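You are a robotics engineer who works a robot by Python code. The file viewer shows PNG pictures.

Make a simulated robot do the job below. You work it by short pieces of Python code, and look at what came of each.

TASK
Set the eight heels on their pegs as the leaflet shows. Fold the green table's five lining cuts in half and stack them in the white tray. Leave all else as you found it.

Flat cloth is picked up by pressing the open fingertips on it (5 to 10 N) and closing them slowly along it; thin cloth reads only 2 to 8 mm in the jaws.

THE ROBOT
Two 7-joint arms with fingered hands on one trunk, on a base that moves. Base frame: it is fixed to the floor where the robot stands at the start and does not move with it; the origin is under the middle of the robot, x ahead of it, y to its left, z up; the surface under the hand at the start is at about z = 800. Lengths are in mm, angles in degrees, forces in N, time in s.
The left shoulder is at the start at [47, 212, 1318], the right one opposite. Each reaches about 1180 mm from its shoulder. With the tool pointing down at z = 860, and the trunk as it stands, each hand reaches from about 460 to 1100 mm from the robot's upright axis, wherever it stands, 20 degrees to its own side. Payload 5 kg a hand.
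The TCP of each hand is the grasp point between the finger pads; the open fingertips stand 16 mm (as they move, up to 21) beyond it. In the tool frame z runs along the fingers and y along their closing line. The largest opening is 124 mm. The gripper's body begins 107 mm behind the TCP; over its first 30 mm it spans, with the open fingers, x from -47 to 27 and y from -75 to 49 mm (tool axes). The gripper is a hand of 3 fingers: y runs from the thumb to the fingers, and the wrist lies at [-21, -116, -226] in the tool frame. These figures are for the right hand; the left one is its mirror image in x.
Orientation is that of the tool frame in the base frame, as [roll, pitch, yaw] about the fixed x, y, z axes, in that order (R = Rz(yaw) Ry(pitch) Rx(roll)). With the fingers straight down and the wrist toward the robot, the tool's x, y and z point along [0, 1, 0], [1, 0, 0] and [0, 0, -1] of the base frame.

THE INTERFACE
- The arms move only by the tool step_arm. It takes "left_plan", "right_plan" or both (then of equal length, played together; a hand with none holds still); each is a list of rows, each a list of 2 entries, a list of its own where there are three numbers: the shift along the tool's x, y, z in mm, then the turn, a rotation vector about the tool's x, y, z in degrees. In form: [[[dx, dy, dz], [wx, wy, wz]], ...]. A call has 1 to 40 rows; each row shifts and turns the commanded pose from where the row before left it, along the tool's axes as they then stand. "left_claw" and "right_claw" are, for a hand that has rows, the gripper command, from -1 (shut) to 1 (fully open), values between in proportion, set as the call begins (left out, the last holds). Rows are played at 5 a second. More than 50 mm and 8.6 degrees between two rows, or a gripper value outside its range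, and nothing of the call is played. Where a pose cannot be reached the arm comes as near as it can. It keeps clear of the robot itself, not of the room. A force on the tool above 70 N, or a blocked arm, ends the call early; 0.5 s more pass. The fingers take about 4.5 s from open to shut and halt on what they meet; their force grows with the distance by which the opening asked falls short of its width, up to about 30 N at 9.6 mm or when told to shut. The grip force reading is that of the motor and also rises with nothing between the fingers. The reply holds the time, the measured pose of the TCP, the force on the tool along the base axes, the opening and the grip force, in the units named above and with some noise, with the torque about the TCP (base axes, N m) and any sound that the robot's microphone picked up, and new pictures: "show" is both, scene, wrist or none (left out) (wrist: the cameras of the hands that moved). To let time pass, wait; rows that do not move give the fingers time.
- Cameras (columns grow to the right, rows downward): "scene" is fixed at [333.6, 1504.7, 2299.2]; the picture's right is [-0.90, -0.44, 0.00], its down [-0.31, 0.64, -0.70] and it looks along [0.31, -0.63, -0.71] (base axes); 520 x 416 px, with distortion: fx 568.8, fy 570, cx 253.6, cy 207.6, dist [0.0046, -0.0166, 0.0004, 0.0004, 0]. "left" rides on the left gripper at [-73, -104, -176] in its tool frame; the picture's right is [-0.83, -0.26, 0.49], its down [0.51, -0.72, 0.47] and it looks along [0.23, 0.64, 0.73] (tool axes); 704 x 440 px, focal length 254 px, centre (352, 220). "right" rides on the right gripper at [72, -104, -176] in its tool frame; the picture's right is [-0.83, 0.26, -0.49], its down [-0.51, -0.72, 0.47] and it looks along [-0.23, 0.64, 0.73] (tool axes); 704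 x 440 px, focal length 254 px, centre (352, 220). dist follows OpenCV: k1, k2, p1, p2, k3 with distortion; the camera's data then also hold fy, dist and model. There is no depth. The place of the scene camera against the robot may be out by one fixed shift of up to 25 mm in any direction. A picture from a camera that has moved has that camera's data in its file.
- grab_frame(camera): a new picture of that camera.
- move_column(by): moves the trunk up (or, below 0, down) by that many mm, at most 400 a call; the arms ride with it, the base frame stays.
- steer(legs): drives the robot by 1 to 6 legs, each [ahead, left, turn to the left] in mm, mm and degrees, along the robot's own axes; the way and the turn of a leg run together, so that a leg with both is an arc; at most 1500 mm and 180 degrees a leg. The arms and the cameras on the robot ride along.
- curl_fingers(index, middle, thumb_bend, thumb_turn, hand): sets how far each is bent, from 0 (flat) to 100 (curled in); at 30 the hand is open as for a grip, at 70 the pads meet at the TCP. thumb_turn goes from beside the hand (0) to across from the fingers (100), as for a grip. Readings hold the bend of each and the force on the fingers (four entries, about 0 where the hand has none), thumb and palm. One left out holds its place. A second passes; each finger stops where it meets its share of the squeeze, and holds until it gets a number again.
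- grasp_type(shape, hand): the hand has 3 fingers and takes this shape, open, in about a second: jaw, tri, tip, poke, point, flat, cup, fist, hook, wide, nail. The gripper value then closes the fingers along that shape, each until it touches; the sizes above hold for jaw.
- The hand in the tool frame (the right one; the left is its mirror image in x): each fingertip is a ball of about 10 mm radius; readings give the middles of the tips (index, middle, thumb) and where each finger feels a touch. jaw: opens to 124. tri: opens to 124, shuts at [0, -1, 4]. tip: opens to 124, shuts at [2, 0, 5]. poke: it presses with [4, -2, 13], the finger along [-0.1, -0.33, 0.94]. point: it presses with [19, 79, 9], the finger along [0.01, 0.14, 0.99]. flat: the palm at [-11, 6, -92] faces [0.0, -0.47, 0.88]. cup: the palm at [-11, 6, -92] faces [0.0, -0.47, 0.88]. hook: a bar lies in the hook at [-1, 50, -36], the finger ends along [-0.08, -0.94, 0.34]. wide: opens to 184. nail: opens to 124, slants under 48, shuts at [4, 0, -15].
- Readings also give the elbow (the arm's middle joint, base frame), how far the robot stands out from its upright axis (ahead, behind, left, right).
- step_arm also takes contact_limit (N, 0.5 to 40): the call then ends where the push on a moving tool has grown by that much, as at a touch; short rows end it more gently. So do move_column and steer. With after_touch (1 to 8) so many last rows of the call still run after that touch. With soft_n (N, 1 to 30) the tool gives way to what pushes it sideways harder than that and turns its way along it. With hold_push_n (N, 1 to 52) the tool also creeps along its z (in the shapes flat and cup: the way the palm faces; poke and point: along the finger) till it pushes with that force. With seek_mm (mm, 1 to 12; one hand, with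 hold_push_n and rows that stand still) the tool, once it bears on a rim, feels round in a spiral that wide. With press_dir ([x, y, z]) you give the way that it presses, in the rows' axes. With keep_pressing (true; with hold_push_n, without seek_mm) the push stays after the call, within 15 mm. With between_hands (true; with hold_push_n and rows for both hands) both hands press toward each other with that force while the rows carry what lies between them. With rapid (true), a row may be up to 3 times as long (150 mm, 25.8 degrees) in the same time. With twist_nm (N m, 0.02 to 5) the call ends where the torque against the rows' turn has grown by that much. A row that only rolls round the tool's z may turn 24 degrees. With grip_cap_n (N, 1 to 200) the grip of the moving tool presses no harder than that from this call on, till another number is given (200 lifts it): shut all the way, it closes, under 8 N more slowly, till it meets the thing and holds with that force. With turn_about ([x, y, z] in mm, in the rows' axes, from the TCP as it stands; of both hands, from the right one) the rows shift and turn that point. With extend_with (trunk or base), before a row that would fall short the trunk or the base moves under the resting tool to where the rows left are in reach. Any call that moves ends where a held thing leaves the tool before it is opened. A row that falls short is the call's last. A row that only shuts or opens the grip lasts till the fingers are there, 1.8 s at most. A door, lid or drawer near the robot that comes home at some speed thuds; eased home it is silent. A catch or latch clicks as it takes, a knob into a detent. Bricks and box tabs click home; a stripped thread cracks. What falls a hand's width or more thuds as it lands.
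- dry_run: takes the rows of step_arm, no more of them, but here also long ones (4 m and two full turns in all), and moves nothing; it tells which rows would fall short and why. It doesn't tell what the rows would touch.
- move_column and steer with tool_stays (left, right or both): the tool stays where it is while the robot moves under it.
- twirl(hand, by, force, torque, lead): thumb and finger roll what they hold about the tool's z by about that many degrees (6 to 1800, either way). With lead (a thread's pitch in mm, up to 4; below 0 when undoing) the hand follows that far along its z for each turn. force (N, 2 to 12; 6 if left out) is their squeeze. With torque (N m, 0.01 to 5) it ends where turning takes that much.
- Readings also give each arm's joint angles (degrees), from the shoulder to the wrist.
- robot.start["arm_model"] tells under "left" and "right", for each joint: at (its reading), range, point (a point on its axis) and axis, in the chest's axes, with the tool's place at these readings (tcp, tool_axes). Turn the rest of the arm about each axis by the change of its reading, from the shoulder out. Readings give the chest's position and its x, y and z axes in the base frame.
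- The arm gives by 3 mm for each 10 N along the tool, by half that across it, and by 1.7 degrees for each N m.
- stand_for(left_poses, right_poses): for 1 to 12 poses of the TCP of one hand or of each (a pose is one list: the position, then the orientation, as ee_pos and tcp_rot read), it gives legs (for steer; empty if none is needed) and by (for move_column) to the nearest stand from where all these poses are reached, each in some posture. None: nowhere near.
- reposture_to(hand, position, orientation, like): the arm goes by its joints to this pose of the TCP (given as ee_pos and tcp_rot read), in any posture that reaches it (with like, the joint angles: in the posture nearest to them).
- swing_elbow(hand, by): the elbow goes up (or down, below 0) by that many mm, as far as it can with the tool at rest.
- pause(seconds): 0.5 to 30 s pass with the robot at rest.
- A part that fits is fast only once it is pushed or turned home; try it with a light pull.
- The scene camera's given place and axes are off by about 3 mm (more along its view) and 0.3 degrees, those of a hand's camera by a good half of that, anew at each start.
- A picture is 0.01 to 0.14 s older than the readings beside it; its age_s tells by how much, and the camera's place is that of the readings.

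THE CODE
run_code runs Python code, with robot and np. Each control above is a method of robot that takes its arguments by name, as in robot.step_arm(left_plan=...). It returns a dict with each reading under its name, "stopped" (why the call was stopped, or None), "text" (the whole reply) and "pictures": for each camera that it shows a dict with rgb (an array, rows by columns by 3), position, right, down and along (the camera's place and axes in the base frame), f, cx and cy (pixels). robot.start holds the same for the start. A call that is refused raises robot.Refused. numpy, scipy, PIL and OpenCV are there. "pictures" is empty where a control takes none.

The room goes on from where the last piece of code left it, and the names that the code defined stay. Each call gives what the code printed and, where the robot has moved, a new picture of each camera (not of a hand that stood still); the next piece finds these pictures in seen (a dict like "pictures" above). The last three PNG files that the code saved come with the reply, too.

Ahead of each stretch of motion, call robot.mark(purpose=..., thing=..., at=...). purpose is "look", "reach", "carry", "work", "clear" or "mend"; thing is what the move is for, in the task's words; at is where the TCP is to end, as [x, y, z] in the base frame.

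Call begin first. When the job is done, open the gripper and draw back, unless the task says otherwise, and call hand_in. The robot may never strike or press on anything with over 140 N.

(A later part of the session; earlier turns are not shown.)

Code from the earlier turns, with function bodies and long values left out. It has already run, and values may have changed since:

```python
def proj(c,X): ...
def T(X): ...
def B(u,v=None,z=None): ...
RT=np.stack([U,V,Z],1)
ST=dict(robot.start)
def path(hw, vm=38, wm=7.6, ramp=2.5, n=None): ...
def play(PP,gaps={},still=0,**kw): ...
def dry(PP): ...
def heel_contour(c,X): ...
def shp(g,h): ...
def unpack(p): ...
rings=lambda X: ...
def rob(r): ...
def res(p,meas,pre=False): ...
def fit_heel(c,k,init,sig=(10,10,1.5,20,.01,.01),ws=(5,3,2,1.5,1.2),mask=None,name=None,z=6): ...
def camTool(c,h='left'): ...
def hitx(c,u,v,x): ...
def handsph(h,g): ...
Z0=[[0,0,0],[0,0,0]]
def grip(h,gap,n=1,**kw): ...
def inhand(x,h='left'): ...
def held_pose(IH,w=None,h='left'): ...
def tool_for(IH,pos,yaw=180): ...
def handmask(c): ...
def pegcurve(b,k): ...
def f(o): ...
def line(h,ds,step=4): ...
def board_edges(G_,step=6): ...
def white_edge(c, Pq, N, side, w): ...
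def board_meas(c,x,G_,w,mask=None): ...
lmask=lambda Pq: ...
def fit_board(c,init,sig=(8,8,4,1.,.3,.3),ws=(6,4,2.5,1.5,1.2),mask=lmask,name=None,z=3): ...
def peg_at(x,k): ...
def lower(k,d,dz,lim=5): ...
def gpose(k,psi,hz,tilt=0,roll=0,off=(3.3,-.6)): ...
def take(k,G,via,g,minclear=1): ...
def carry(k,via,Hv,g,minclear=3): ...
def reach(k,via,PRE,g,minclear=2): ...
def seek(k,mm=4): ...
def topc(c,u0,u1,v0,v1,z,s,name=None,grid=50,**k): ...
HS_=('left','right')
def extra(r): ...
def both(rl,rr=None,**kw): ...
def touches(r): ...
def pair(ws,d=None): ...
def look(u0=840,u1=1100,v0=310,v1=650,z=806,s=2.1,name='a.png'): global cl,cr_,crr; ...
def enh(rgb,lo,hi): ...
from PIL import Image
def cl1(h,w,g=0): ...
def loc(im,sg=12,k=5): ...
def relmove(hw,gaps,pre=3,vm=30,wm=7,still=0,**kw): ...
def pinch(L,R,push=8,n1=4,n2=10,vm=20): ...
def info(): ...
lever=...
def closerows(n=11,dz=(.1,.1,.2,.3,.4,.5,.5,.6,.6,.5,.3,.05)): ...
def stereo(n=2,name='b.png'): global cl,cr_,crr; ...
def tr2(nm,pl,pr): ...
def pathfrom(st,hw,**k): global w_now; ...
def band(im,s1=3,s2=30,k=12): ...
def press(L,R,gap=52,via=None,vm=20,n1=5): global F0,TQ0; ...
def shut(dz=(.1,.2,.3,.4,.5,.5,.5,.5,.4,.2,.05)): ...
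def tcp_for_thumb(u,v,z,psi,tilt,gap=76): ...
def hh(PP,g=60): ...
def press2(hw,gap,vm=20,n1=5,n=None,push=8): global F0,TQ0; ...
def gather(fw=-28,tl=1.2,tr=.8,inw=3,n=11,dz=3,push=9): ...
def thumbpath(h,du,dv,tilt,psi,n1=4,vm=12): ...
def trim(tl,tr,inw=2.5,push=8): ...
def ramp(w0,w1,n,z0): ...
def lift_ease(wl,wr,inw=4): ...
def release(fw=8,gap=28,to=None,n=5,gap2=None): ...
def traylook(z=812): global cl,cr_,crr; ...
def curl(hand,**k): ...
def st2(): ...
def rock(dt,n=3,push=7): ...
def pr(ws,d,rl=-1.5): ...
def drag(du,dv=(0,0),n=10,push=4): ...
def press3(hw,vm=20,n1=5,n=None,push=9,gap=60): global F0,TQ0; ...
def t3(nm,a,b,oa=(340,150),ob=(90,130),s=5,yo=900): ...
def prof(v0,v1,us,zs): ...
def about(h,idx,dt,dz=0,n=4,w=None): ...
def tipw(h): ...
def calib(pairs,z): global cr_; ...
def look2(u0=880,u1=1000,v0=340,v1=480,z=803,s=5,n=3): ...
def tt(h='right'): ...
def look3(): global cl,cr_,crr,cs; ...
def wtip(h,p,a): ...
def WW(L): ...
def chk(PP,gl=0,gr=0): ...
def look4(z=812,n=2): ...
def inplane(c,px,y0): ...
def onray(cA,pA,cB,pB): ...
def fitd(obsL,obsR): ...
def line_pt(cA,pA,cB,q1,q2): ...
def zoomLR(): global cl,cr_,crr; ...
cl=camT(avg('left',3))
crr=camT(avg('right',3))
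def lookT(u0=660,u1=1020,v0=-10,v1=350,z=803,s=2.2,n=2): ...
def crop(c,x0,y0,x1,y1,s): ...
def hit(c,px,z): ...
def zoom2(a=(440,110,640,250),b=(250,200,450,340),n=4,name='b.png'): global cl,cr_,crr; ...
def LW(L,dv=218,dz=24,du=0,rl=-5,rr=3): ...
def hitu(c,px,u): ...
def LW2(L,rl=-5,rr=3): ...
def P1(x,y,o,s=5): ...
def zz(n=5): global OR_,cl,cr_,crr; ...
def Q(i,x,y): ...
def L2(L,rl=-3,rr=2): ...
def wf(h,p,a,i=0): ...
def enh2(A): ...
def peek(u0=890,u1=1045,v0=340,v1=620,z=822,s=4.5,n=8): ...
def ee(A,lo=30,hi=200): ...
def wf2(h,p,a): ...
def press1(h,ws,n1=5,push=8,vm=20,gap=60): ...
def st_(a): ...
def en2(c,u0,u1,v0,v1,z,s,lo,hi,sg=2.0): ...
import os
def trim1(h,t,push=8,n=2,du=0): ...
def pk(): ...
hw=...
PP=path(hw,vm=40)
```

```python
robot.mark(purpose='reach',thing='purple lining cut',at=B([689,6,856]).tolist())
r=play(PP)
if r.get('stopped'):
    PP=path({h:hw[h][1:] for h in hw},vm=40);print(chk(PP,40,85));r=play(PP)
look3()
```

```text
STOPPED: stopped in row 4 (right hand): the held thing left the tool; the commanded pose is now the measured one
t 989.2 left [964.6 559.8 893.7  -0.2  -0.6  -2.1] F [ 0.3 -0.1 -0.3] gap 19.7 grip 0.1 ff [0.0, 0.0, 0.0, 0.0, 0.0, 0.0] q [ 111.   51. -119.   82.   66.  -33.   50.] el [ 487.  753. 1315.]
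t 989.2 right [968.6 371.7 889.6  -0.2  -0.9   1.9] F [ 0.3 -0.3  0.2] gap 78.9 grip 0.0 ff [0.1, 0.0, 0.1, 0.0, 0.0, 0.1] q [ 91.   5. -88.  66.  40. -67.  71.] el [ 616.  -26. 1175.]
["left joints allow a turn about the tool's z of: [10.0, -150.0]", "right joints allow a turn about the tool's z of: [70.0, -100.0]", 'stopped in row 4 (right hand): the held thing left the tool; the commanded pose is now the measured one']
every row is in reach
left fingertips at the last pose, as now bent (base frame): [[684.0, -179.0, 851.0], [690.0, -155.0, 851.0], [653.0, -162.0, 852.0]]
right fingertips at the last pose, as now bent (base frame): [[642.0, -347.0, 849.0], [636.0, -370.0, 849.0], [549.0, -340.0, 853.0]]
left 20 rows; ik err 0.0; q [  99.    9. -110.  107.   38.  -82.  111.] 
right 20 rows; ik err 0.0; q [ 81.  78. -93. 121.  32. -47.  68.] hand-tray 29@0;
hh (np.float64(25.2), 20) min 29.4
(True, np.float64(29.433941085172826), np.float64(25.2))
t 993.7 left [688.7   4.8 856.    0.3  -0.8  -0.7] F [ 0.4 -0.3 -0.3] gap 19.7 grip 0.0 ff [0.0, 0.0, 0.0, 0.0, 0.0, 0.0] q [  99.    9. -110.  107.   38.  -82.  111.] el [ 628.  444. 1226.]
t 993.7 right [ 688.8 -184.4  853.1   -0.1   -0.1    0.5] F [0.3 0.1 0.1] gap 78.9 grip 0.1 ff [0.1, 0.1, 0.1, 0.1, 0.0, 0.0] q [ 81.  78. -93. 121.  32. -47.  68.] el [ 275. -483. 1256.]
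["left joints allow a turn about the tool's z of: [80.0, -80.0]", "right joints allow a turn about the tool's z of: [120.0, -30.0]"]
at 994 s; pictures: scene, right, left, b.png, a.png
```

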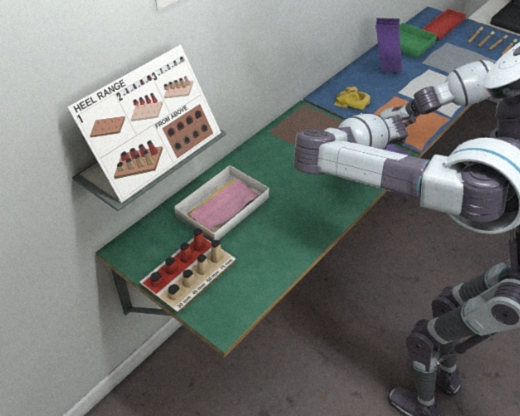

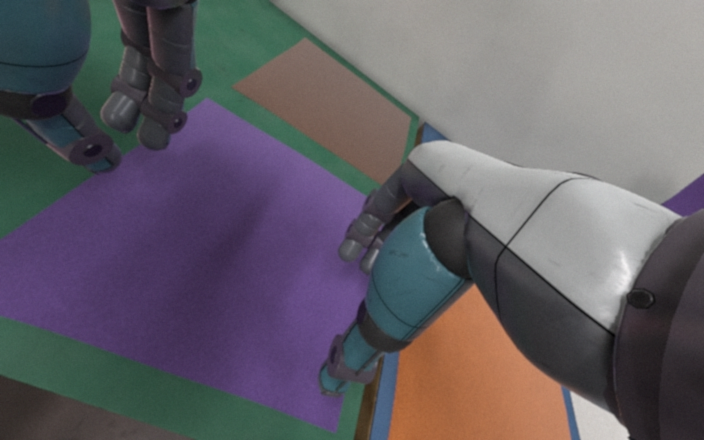

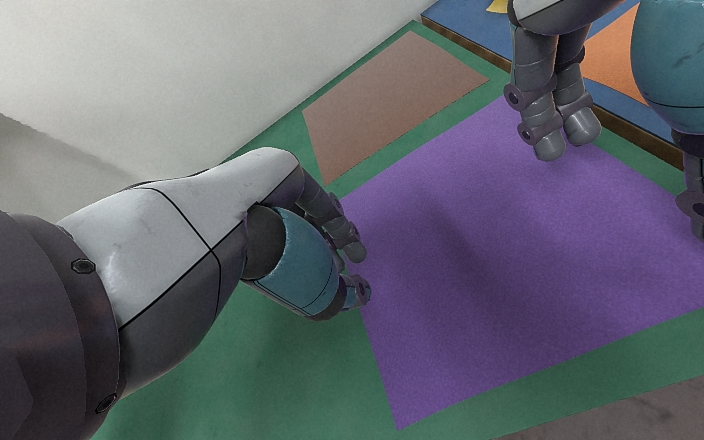

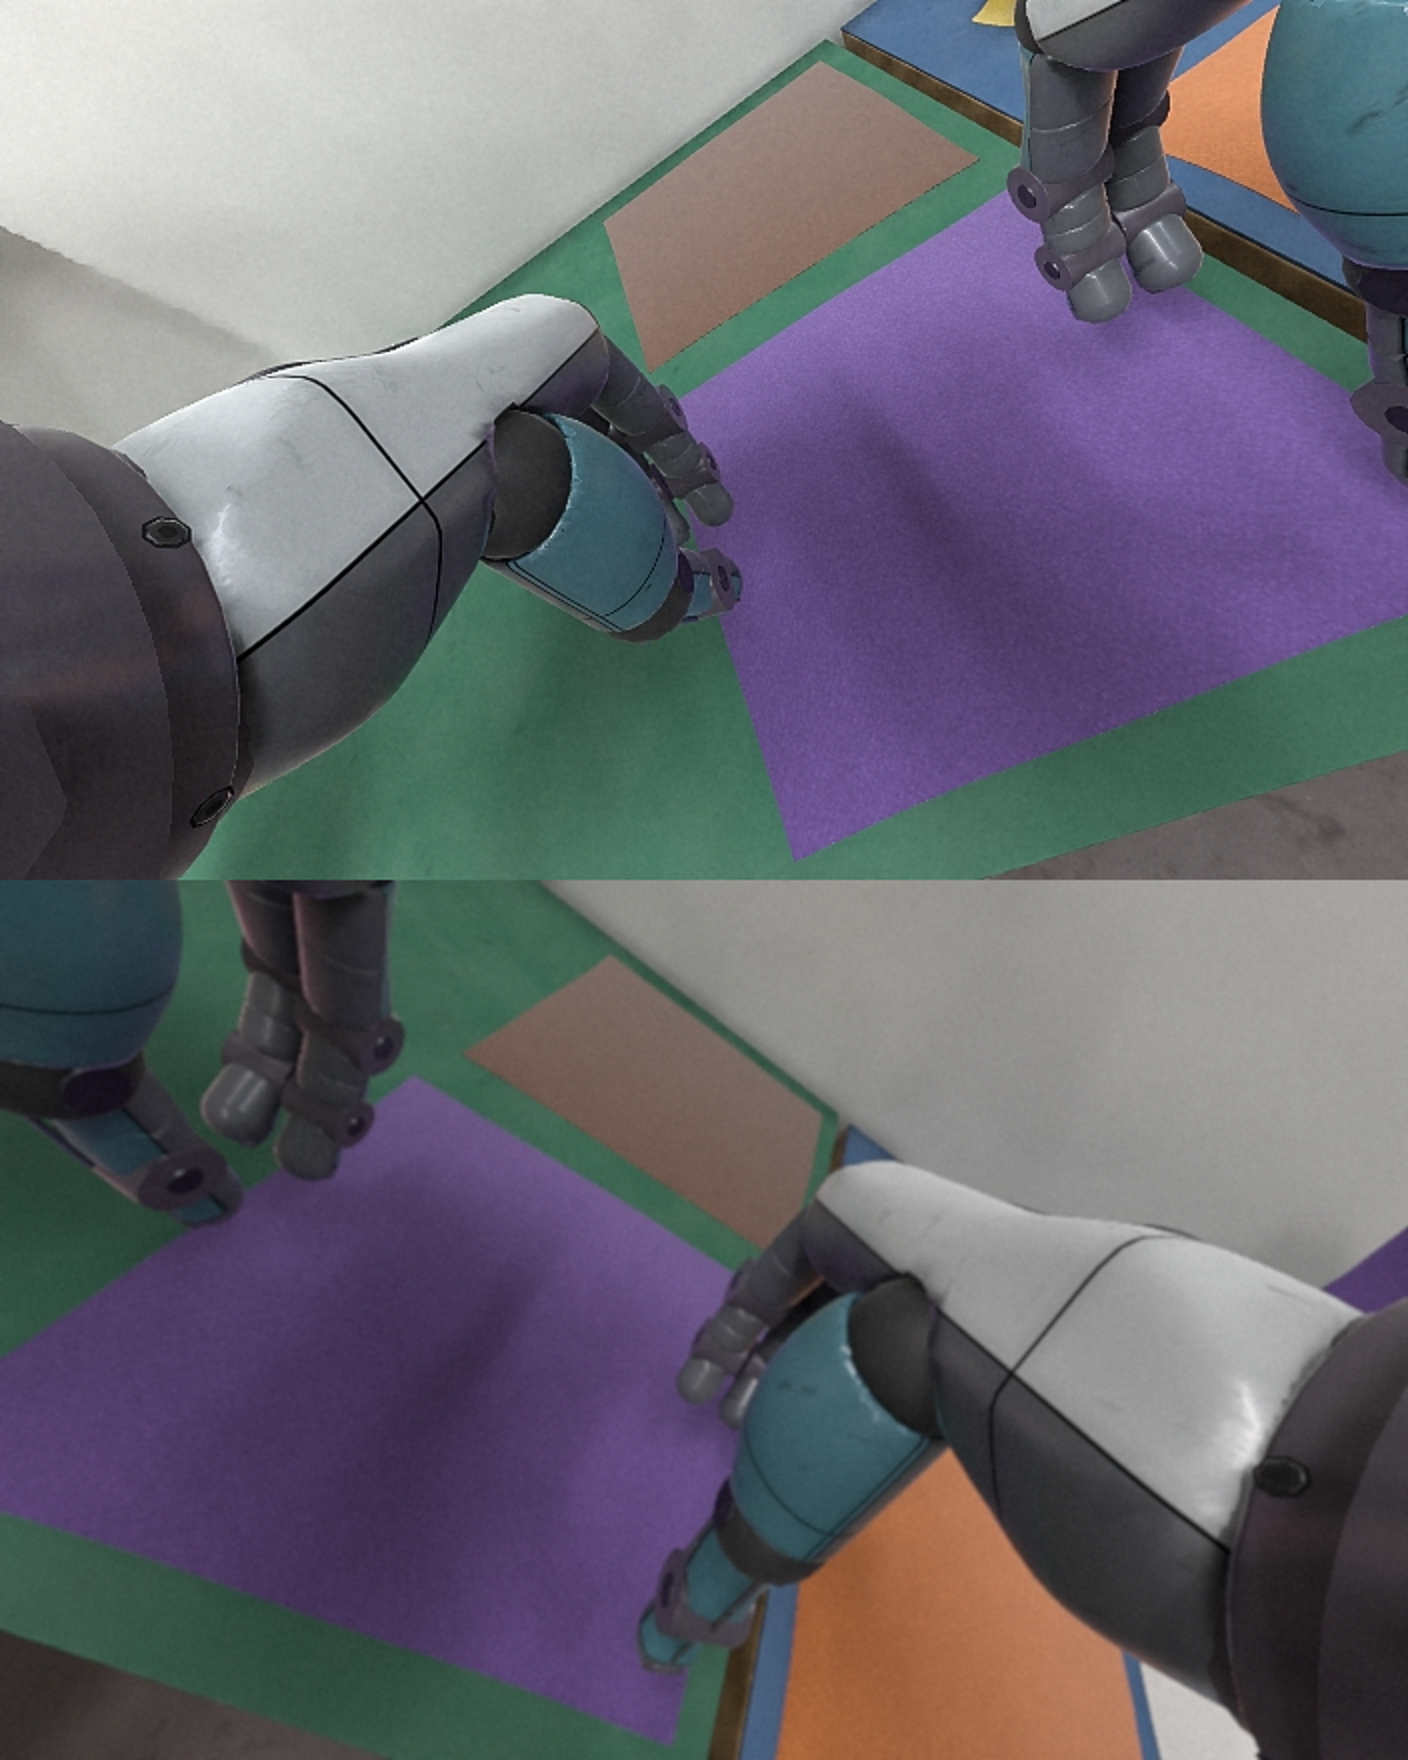

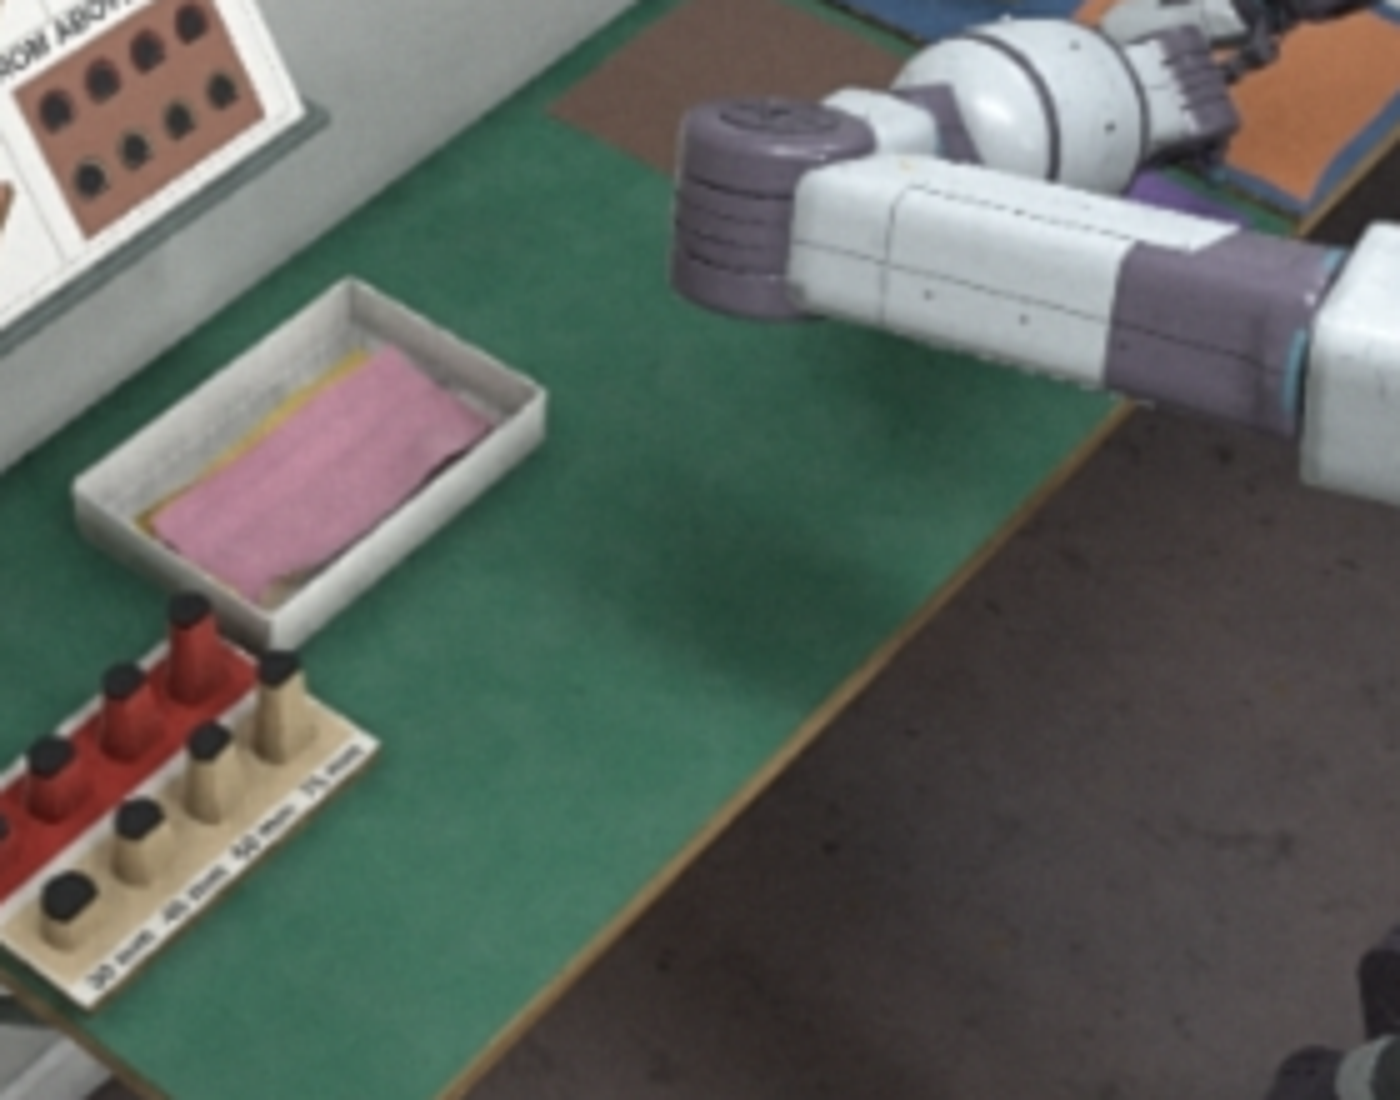

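```python
stereo(6,'c.png');os.remove('c.png')
A=topc(cl,560,860,-260,60,802,2.2);Bq=topc(crr,560,860,-260,60,798,2.2)
Image.fromarray(np.hstack([A,Bq])).save('a.png')
for nm,c,z,pts in(('L',cl,802,dict(NL=(397,430.5),far1=(342,200),far2=(503,95.5),r1=(601,128),r2=(676,196),n2=(703,306),l1=(361,310),bNL=(325.5,186),bNR=(489.5,79.5),bFL=(302,111),bFR=(410.5,30.5))),('R',crr,798,dict(FL=(207.5,98),NR=(337.5,432),n1=(0,316),l1=(0,239),far2=(367,195),r1=(344.5,398),bNL=(232,87),bFL=(306,37.5),bFR=(411,117)))):
    print(nm,{k:hit(c,p,z)[:2].round(1).tolist() for k,p in pts.items()})
for h,c in(('left',cl),('right',crr)):
    o='right' if h=='left' else 'left'
    print(h,'sees',o,[proj(c,p).round(1).tolist() for p in tt(o)])
```

```text
L {'NL': [583.5, 29.0], 'far1': [824.6, 9.6], 'far2': [830.6, -215.5], 'r1': [730.1, -238.4], 'r2': [652.4, -223.6], 'n2': [590.5, -179.1], 'l1': [679.0, 28.9], 'bNL': [867.1, 26.3], 'bNR': [867.3, -222.5], 'bFL': [1105.1, 27.4], 'bFR': [1102.2, -220.7]}
R {'FL': [831.6, 31.3], 'NR': [589.1, -232.4], 'n1': [585.1, -5.5], 'l1': [620.2, 29.7], 'far2': [838.8, -192.1], 'r1': [611.6, -231.4], 'bNL': [873.1, 26.0], 'bFL': [1116.7, 24.0], 'bFR': [1117.5, -228.7]}
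left sees right [[553.8, 145.5], [586.6, 127.4], [733.0, 224.4]]
right sees left [[152.9, 138.8], [116.8, 119.5], [96.6, 156.9]]
at 994 s; pictures: a.png
```

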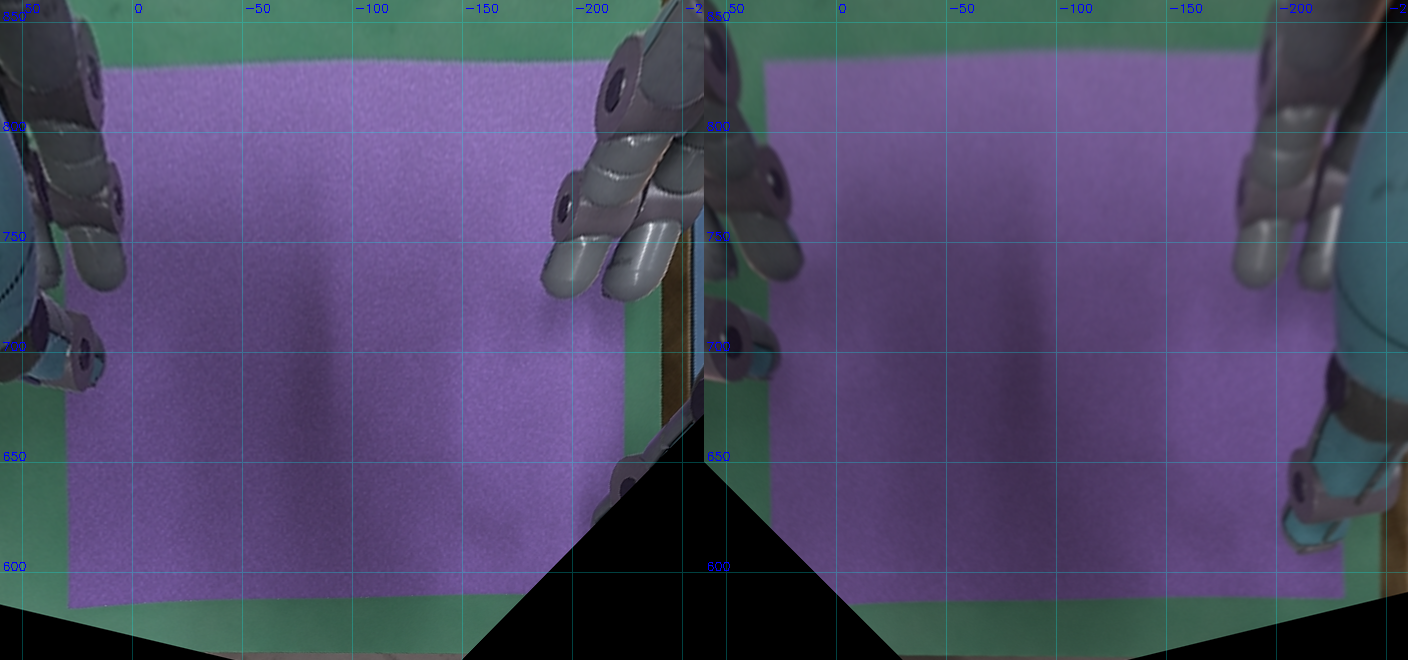

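```python
robot.mark(purpose='reach',thing='purple lining cut',at=B([686,0.5,817]).tolist())
for h in HS_: curl(h,index=40,middle=40,thumb_bend=69)
print(ST['left_fingertips'],ST['right_fingertips'])
press3({'left':[[686,0.5,836,0,-0.8,-0.6],[686,0.5,822.5,0,-0.8,-0.6]],'right':[[688.5,-202,836,0,0,0.6],[688.5,-202,822.5,0,0,0.6]]},vm=14,n1=6,push=9)
print(tt('left'),tt('right'))
def lk(u0=560,u1=860,v0=-260,v1=60,z=802,s=2.2,n=3):
    stereo(n,'b.png')
    Image.fromarray(np.hstack([topc(cl,u0,u1,v0,v1,z,s),topc(crr,u0,u1,v0,v1,z+1.5,s)])).save('a.png')
lk()
```

```text
[[-8.7, 56.2, 5.4], [15.4, 56.4, 5.0], [0.3, -12.8, 4.2]] [[8.0, 49.1, 6.4], [-14.4, 46.7, 5.6], [-1.8, -22.4, 6.3]]
left 6 rows; ik err 0.0; q [  97.    8. -112.  104.   36.  -81.  111.] hand-table 6@6;
right 6 rows; ik err 0.0; q [ 79.  78. -94. 118.  29. -43.  69.] hand-table 6@6;
t 998.1 left [685.8   0.6 822.3  -0.3  -0.8  -0.7] F [ 0.2 -0.4  0.2] gap 53.9 grip 0.0 ff [0.0, 0.0, 0.0, 0.0, 0.0, 0.0] q [  97.    8. -112.  104.   35.  -80.  111.] el [ 625.  436. 1206.]
t 998.1 right [ 688.8 -201.4  822.1   -0.1    0.3    0.8] F [ 0.2  0.  -0.2] gap 51.9 grip 0.1 ff [0.0, 0.0, 0.0, 0.1, 0.0, 0.0] q [ 78.  78. -93. 118.  29. -43.  69.] el [ 273. -482. 1249.]
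["left joints allow a turn about the tool's z of: [90.0, -80.0]", "right joints allow a turn about the tool's z of: [120.0, -20.0]"]
t 999.9 left [685.6   0.6 813.7  -0.3   0.   -0.2] F [ 0.5 -0.7  7.7] gap 55.1 grip 0.0 ff [0.0, 0.0, 0.0, 0.0, 0.0, 0.0] q [  96.    8. -113.  104.   34.  -81.  111.] el [ 623.  432. 1199.]
t 999.9 right [ 688.  -201.5  810.6   -0.1    0.7    0.7] F [-1.9 -0.6  8.1] gap 52.2 grip 1.0 ff [0.0, 0.1, 0.1, 0.1, 2.6, 0.0] q [ 76.  77. -93. 117.  26. -42.  71.] el [ 275. -481. 1243.]
left [685.6   0.6 813.7  -0.3   0.   -0.2] lever [ 7.5 62.7 13.3] tips [[-8.7, 56.2, 5.4], [14.9, 55.9, 4.2], [-0.5, -14.2, 2.4]] bend [40.0, 40.0, 67.0, 100.0]
right [ 688.  -201.5  810.6   -0.1    0.7    0.7] lever [ 8.3 24.6 -8.6] tips [[8.3, 55.9, 5.9], [-14.8, 56.7, 4.0], [-0.2, -11.0, 2.3]] bend [40.0, 40.0, 67.0, 100.0]
[[741.7, -8.4, 808.3], [741.6, 15.2, 809.4], [671.4, 0.2, 811.3]] [[744.0, -193.3, 805.5], [744.8, -216.4, 807.1], [677.1, -201.7, 808.2]]
at 1000 s; pictures: scene, right, left, b.png, a.png
```

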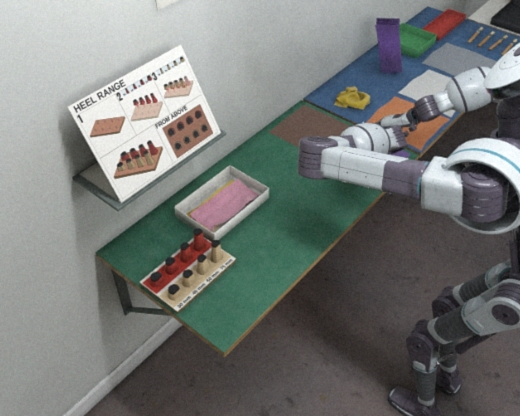

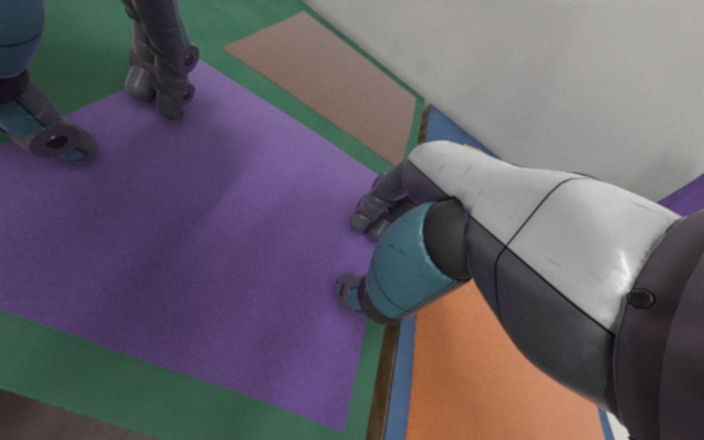

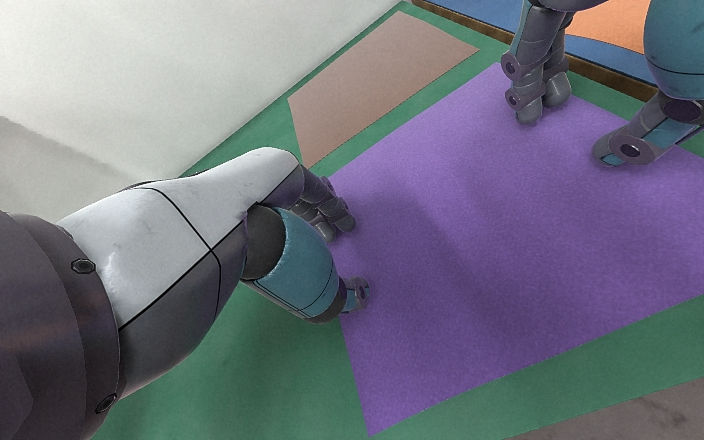

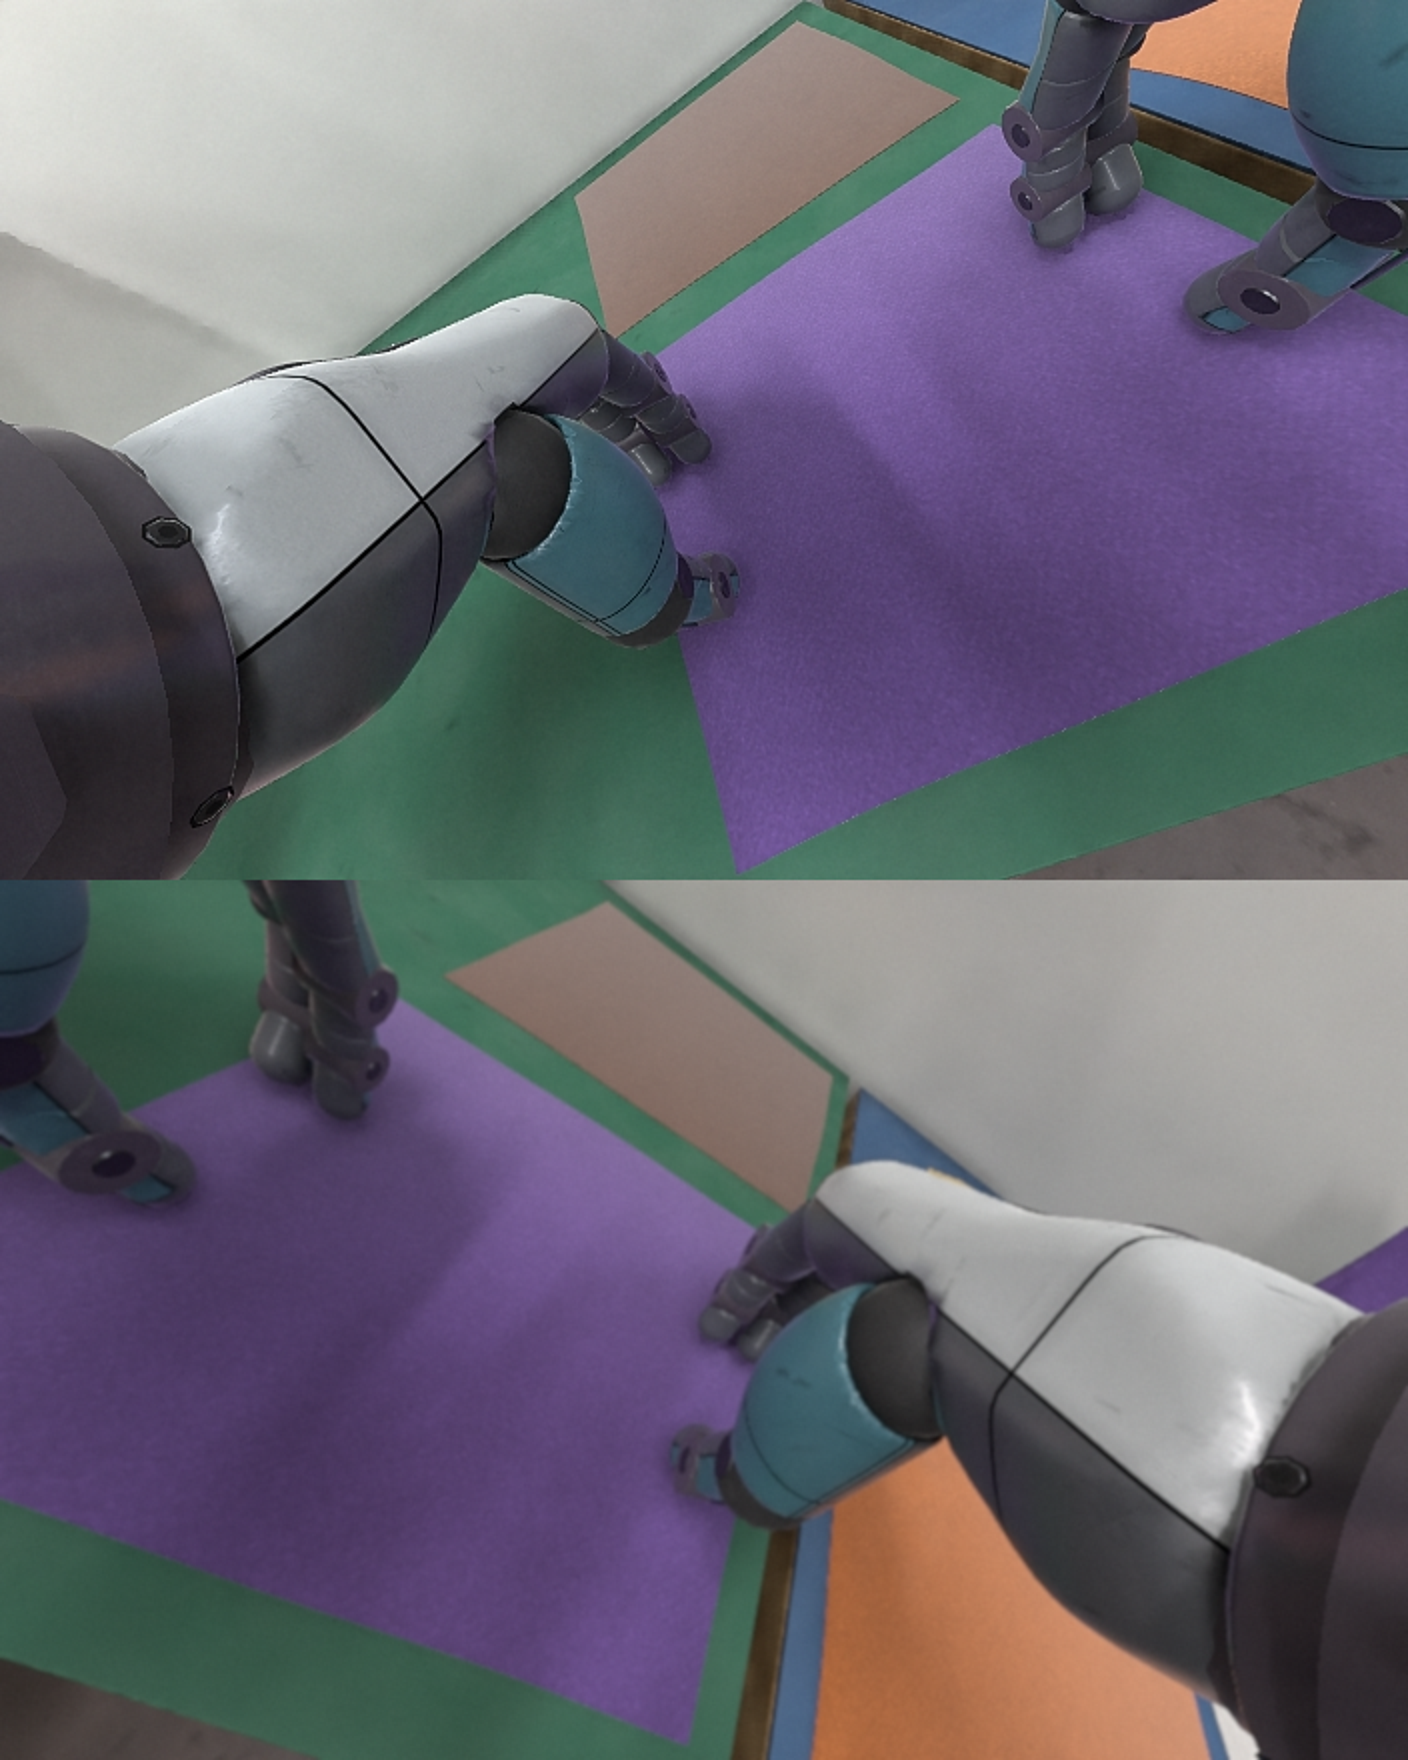

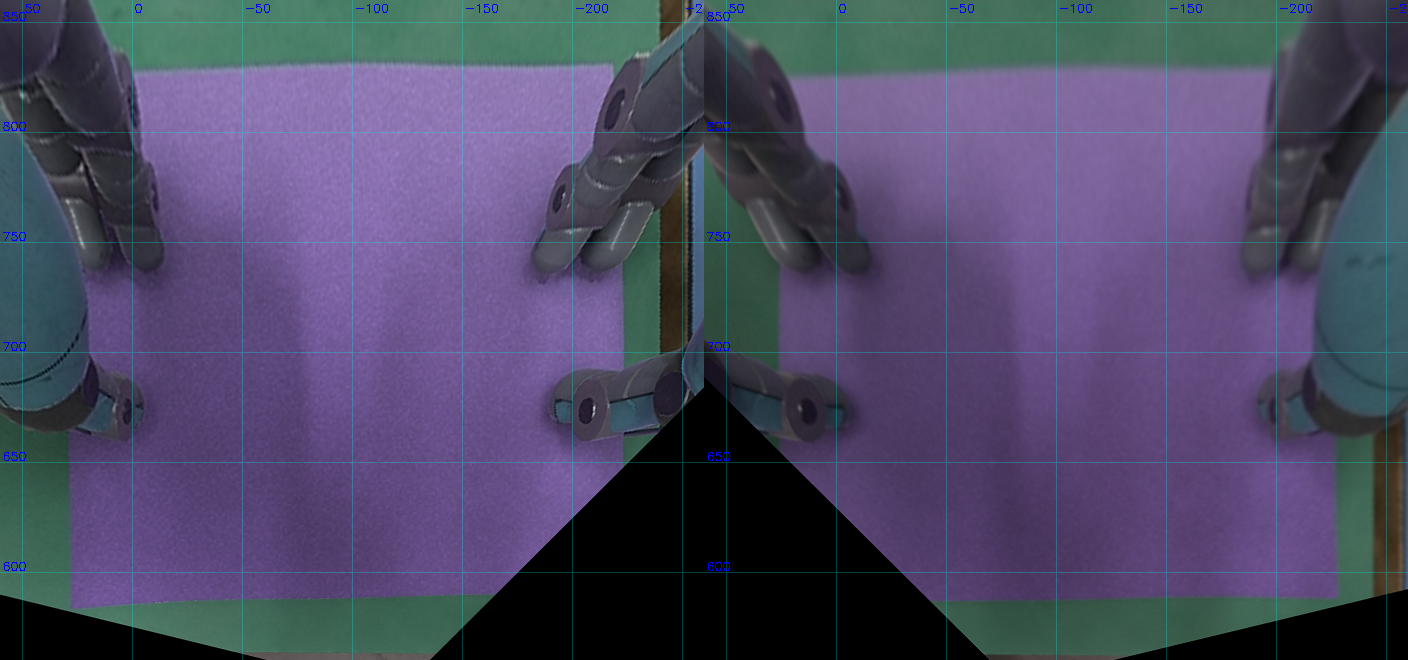

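```python
robot.mark(purpose='work',thing='purple lining cut',at=B([686,0.5,814]).tolist())
trim1('left',1.3,push=9,n=3);st2()
```

```text
STOPPED: stopped in row 2 (right hand): the held thing left the tool; the commanded pose is now the measured one
['stopped in row 2 (right hand): the held thing left the tool; the commanded pose is now the measured one']
left lever [  1.1  86.3 -43.6] [686.9   0.2 814.   -0.3   0.5  -0.2]
left [686.9   0.2 814.   -0.3   0.5  -0.2] lever [  1.1  86.3 -43.6] tips [[-8.7, 56.2, 5.4], [15.0, 56.4, 5.3], [-0.5, -10.1, 2.6]] bend [40.0, 40.0, 69.0, 100.0]
right [ 690.3 -201.9  811.    -0.1    1.2    0.6] lever [ 3.3 -0.8  2.9] tips [[8.3, 55.9, 5.9], [-14.5, 55.8, 4.5], [1.9, -8.3, 2.2]] bend [40.0, 40.0, 71.0, 100.0]
at 1001 s; pictures: scene, right, left
```

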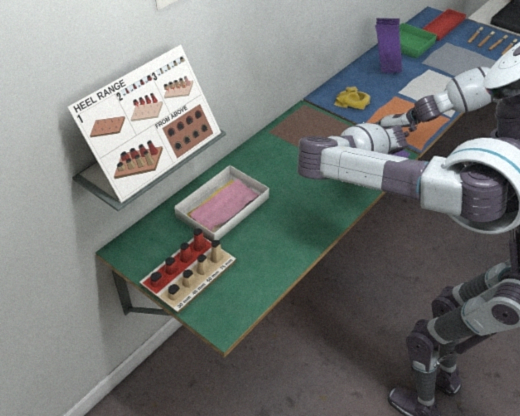

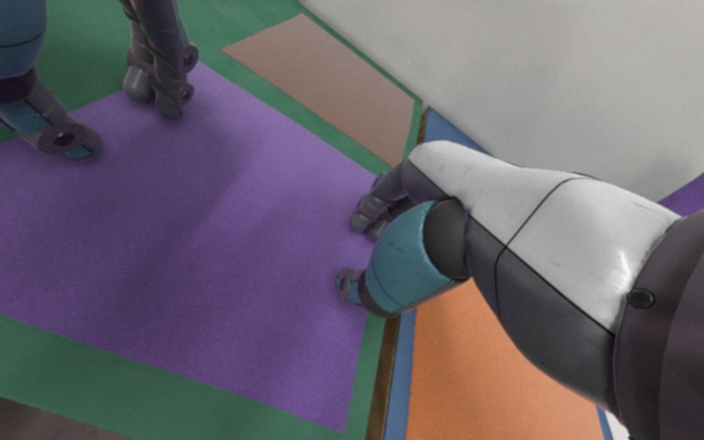

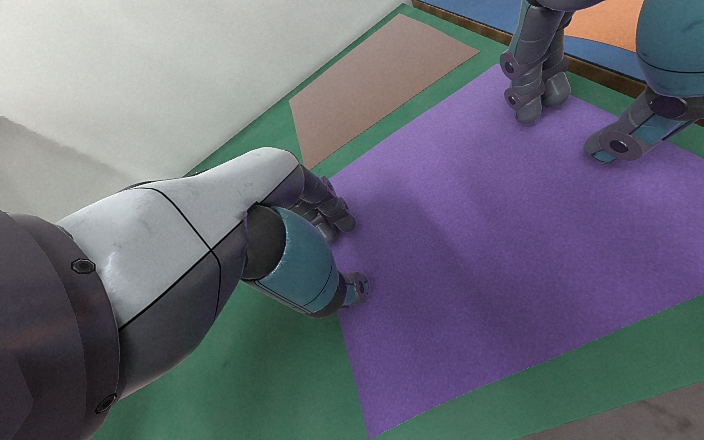

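```python
both([Z0]*4,hold_push_n=9);st2();print(tt('left'),tt('right'))
lk()
```

```text
t 1002.0 left [686.2   0.1 812.9  -0.3   0.7  -0.1] F [-0.2  0.1 10.9] gap 50.2 grip 2.1 ff [0.1, 0.1, 0.0, 0.0, 3.9, 0.0] q [  96.    8. -113.  104.   33.  -81.  111.] el [ 623.  432. 1197.]
t 1002.0 right [ 688.2 -201.8  810.5   -0.1    1.1    0.6] F [-0.9 -0.4  8.3] gap 45.8 grip 1.5 ff [0.0, 0.1, 0.0, 0.0, 4.4, 0.0] q [ 76.  77. -93. 117.  26. -42.  72.] el [ 274. -481. 1243.]
left [686.2   0.1 812.9  -0.3   0.7  -0.1] lever [10.7 32.4  5.4] tips [[-8.7, 56.2, 5.4], [14.8, 56.7, 3.8], [-0.7, -9.1, 1.4]] bend [40.0, 40.0, 69.0, 100.0]
right [ 688.2 -201.8  810.5   -0.1    1.1    0.6] lever [ 8.5 11.1 -0.8] tips [[8.3, 55.9, 5.9], [-14.6, 56.4, 4.0], [0.8, -5.0, 0.7]] bend [40.0, 41.0, 74.0, 100.0]
[[742.5, -8.9, 808.2], [743.1, 14.6, 809.8], [677.2, -0.6, 811.4]] [[744.2, -193.5, 805.8], [744.6, -216.5, 807.4], [683.2, -201.0, 809.7]]
at 1002 s; pictures: scene, b.png, a.png
```

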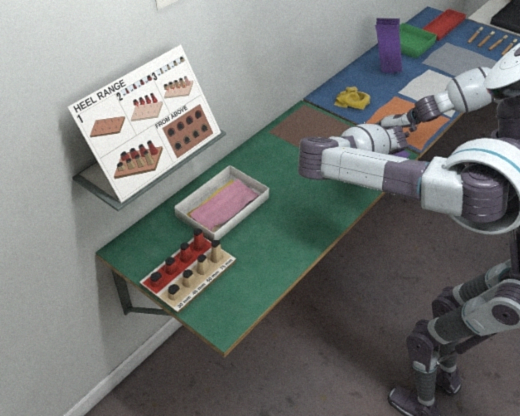

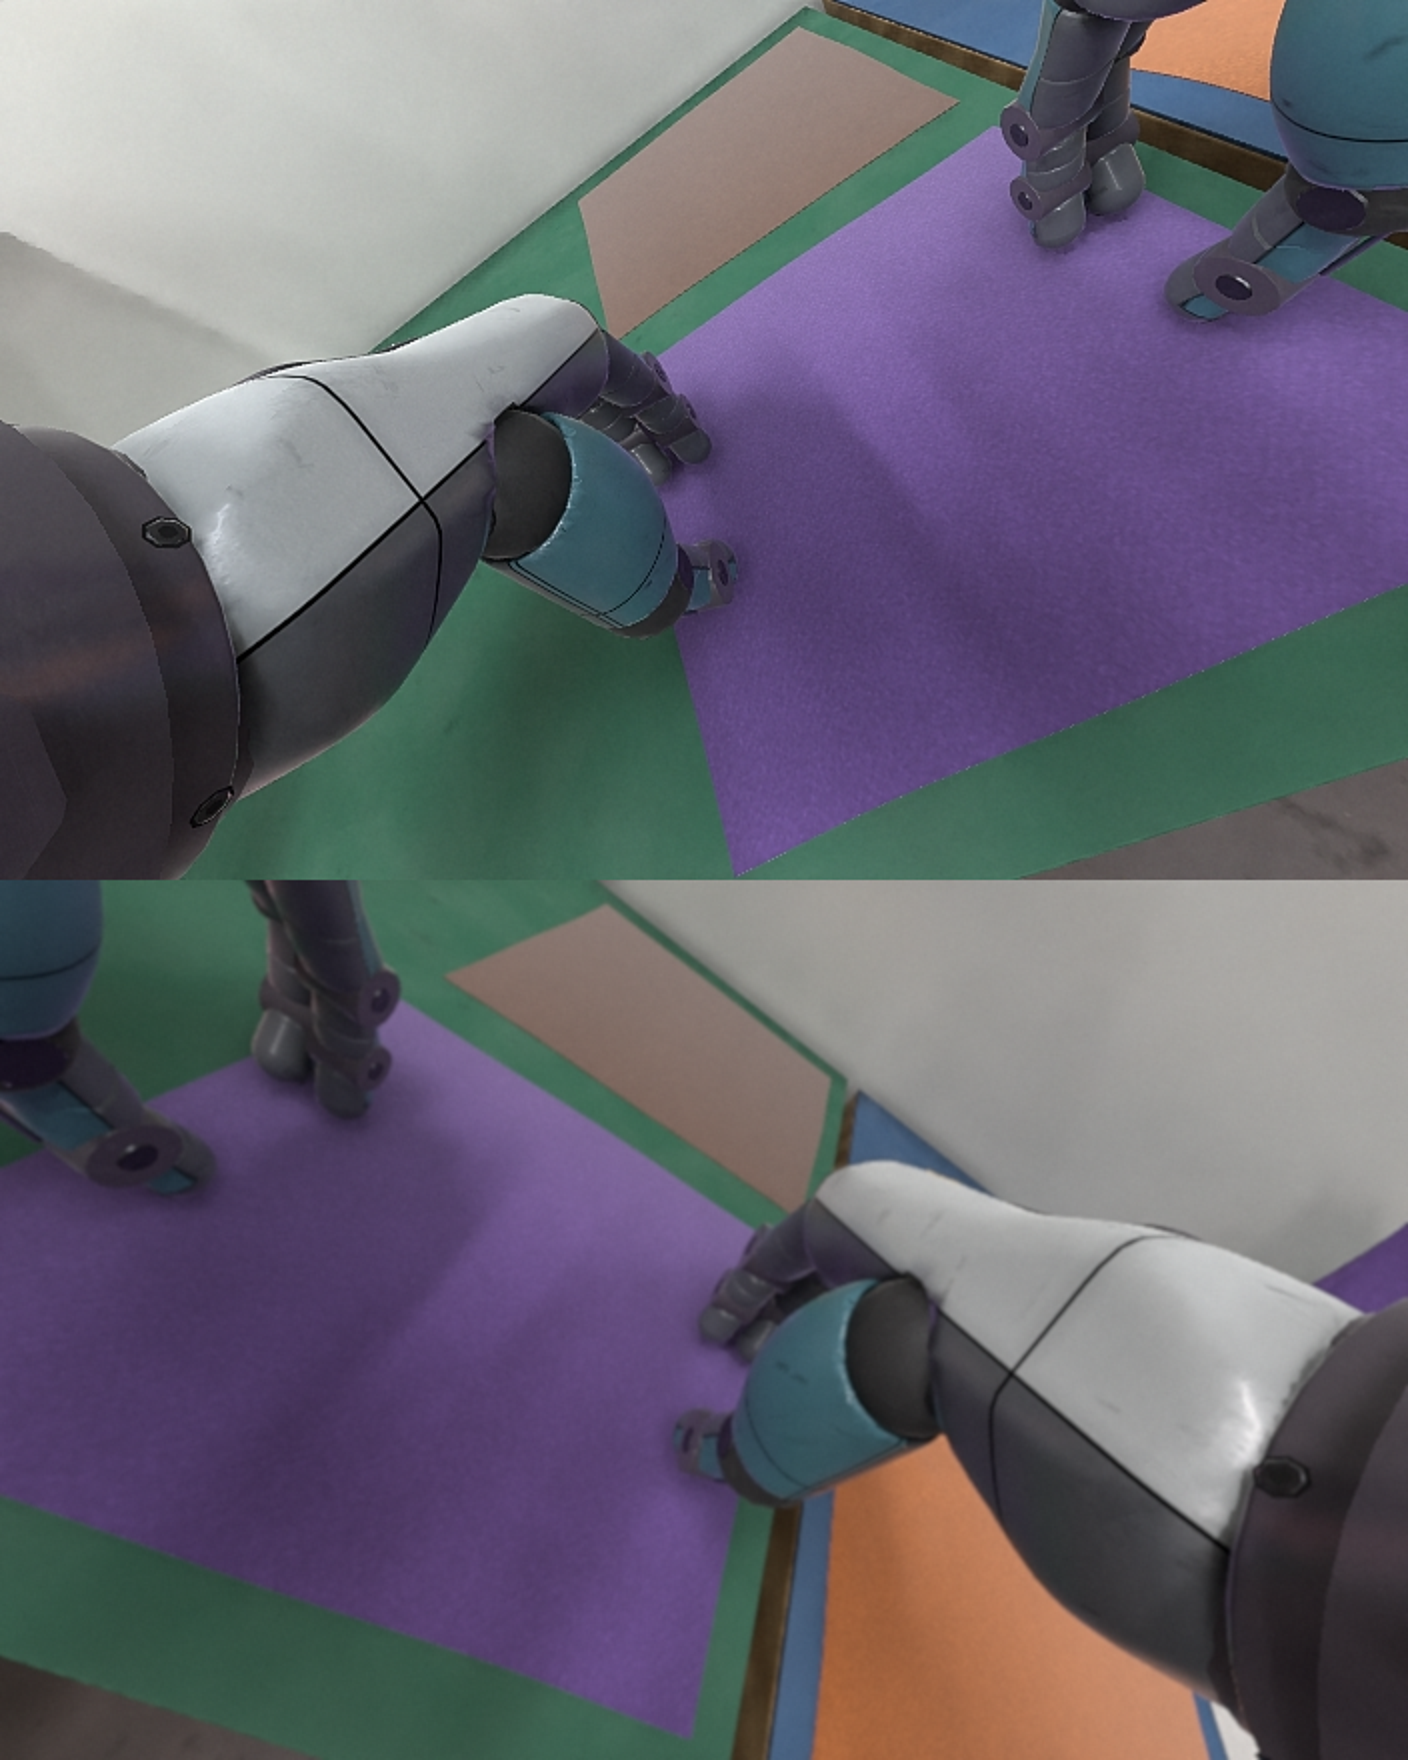

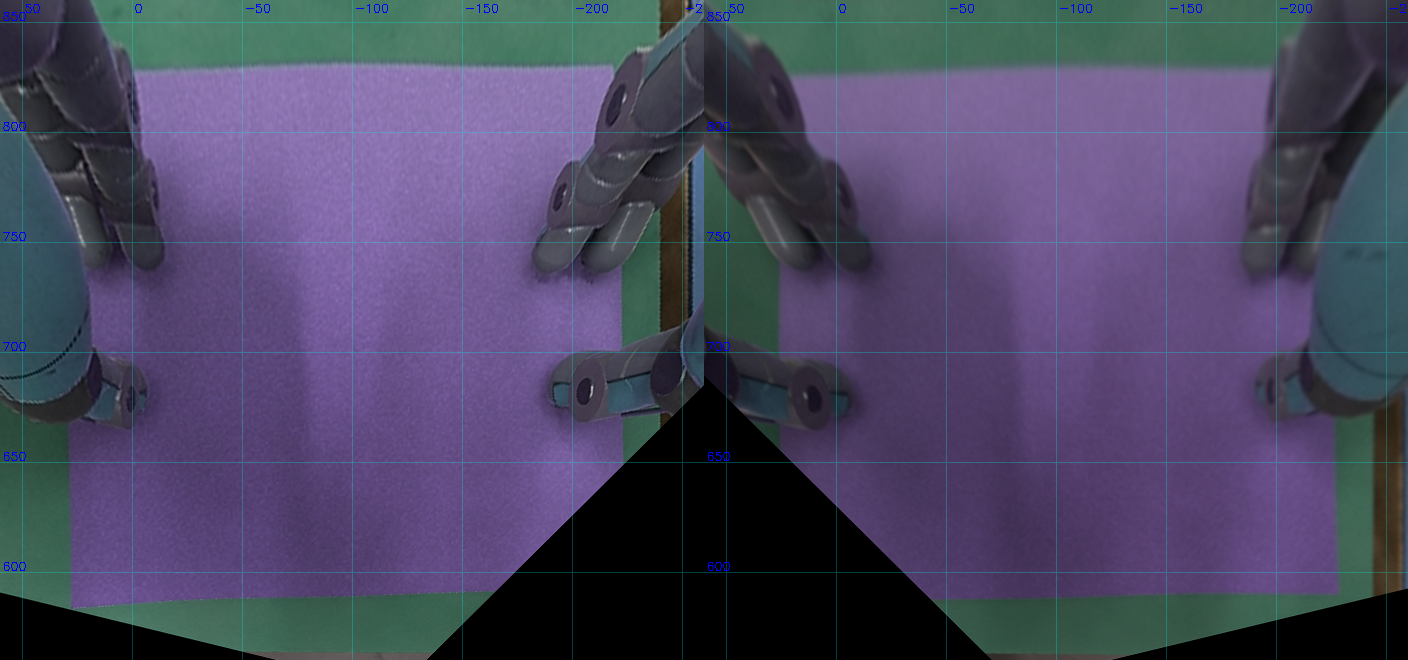

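```python
for h in HS_: curl(h,index=52,middle=52)
st2();print(tt('left'),tt('right'))
lk()
```

```text
left [689.9   0.5 813.4  -0.4   0.9   0. ] lever [10.6 33.6  5.7] tips [[-9.1, 37.4, 5.2], [16.0, 44.2, 5.0], [0.0, -7.7, 2.5]] bend [52.0, 48.0, 70.0, 100.0]
right [ 691.9 -201.5  811.    -0.     1.7    0.5] lever [ 8.8 26.2 -1.5] tips [[8.6, 38.6, 5.1], [-15.3, 41.4, 5.0], [1.1, -7.2, 2.1]] bend [51.0, 49.0, 72.0, 100.0]
[[727.3, -8.9, 808.8], [734.2, 16.2, 809.1], [682.2, 0.5, 810.8]] [[730.7, -192.8, 807.1], [733.5, -216.7, 807.1], [684.8, -200.3, 808.7]]
at 1005 s; pictures: scene, right, left, b.png, a.png
```

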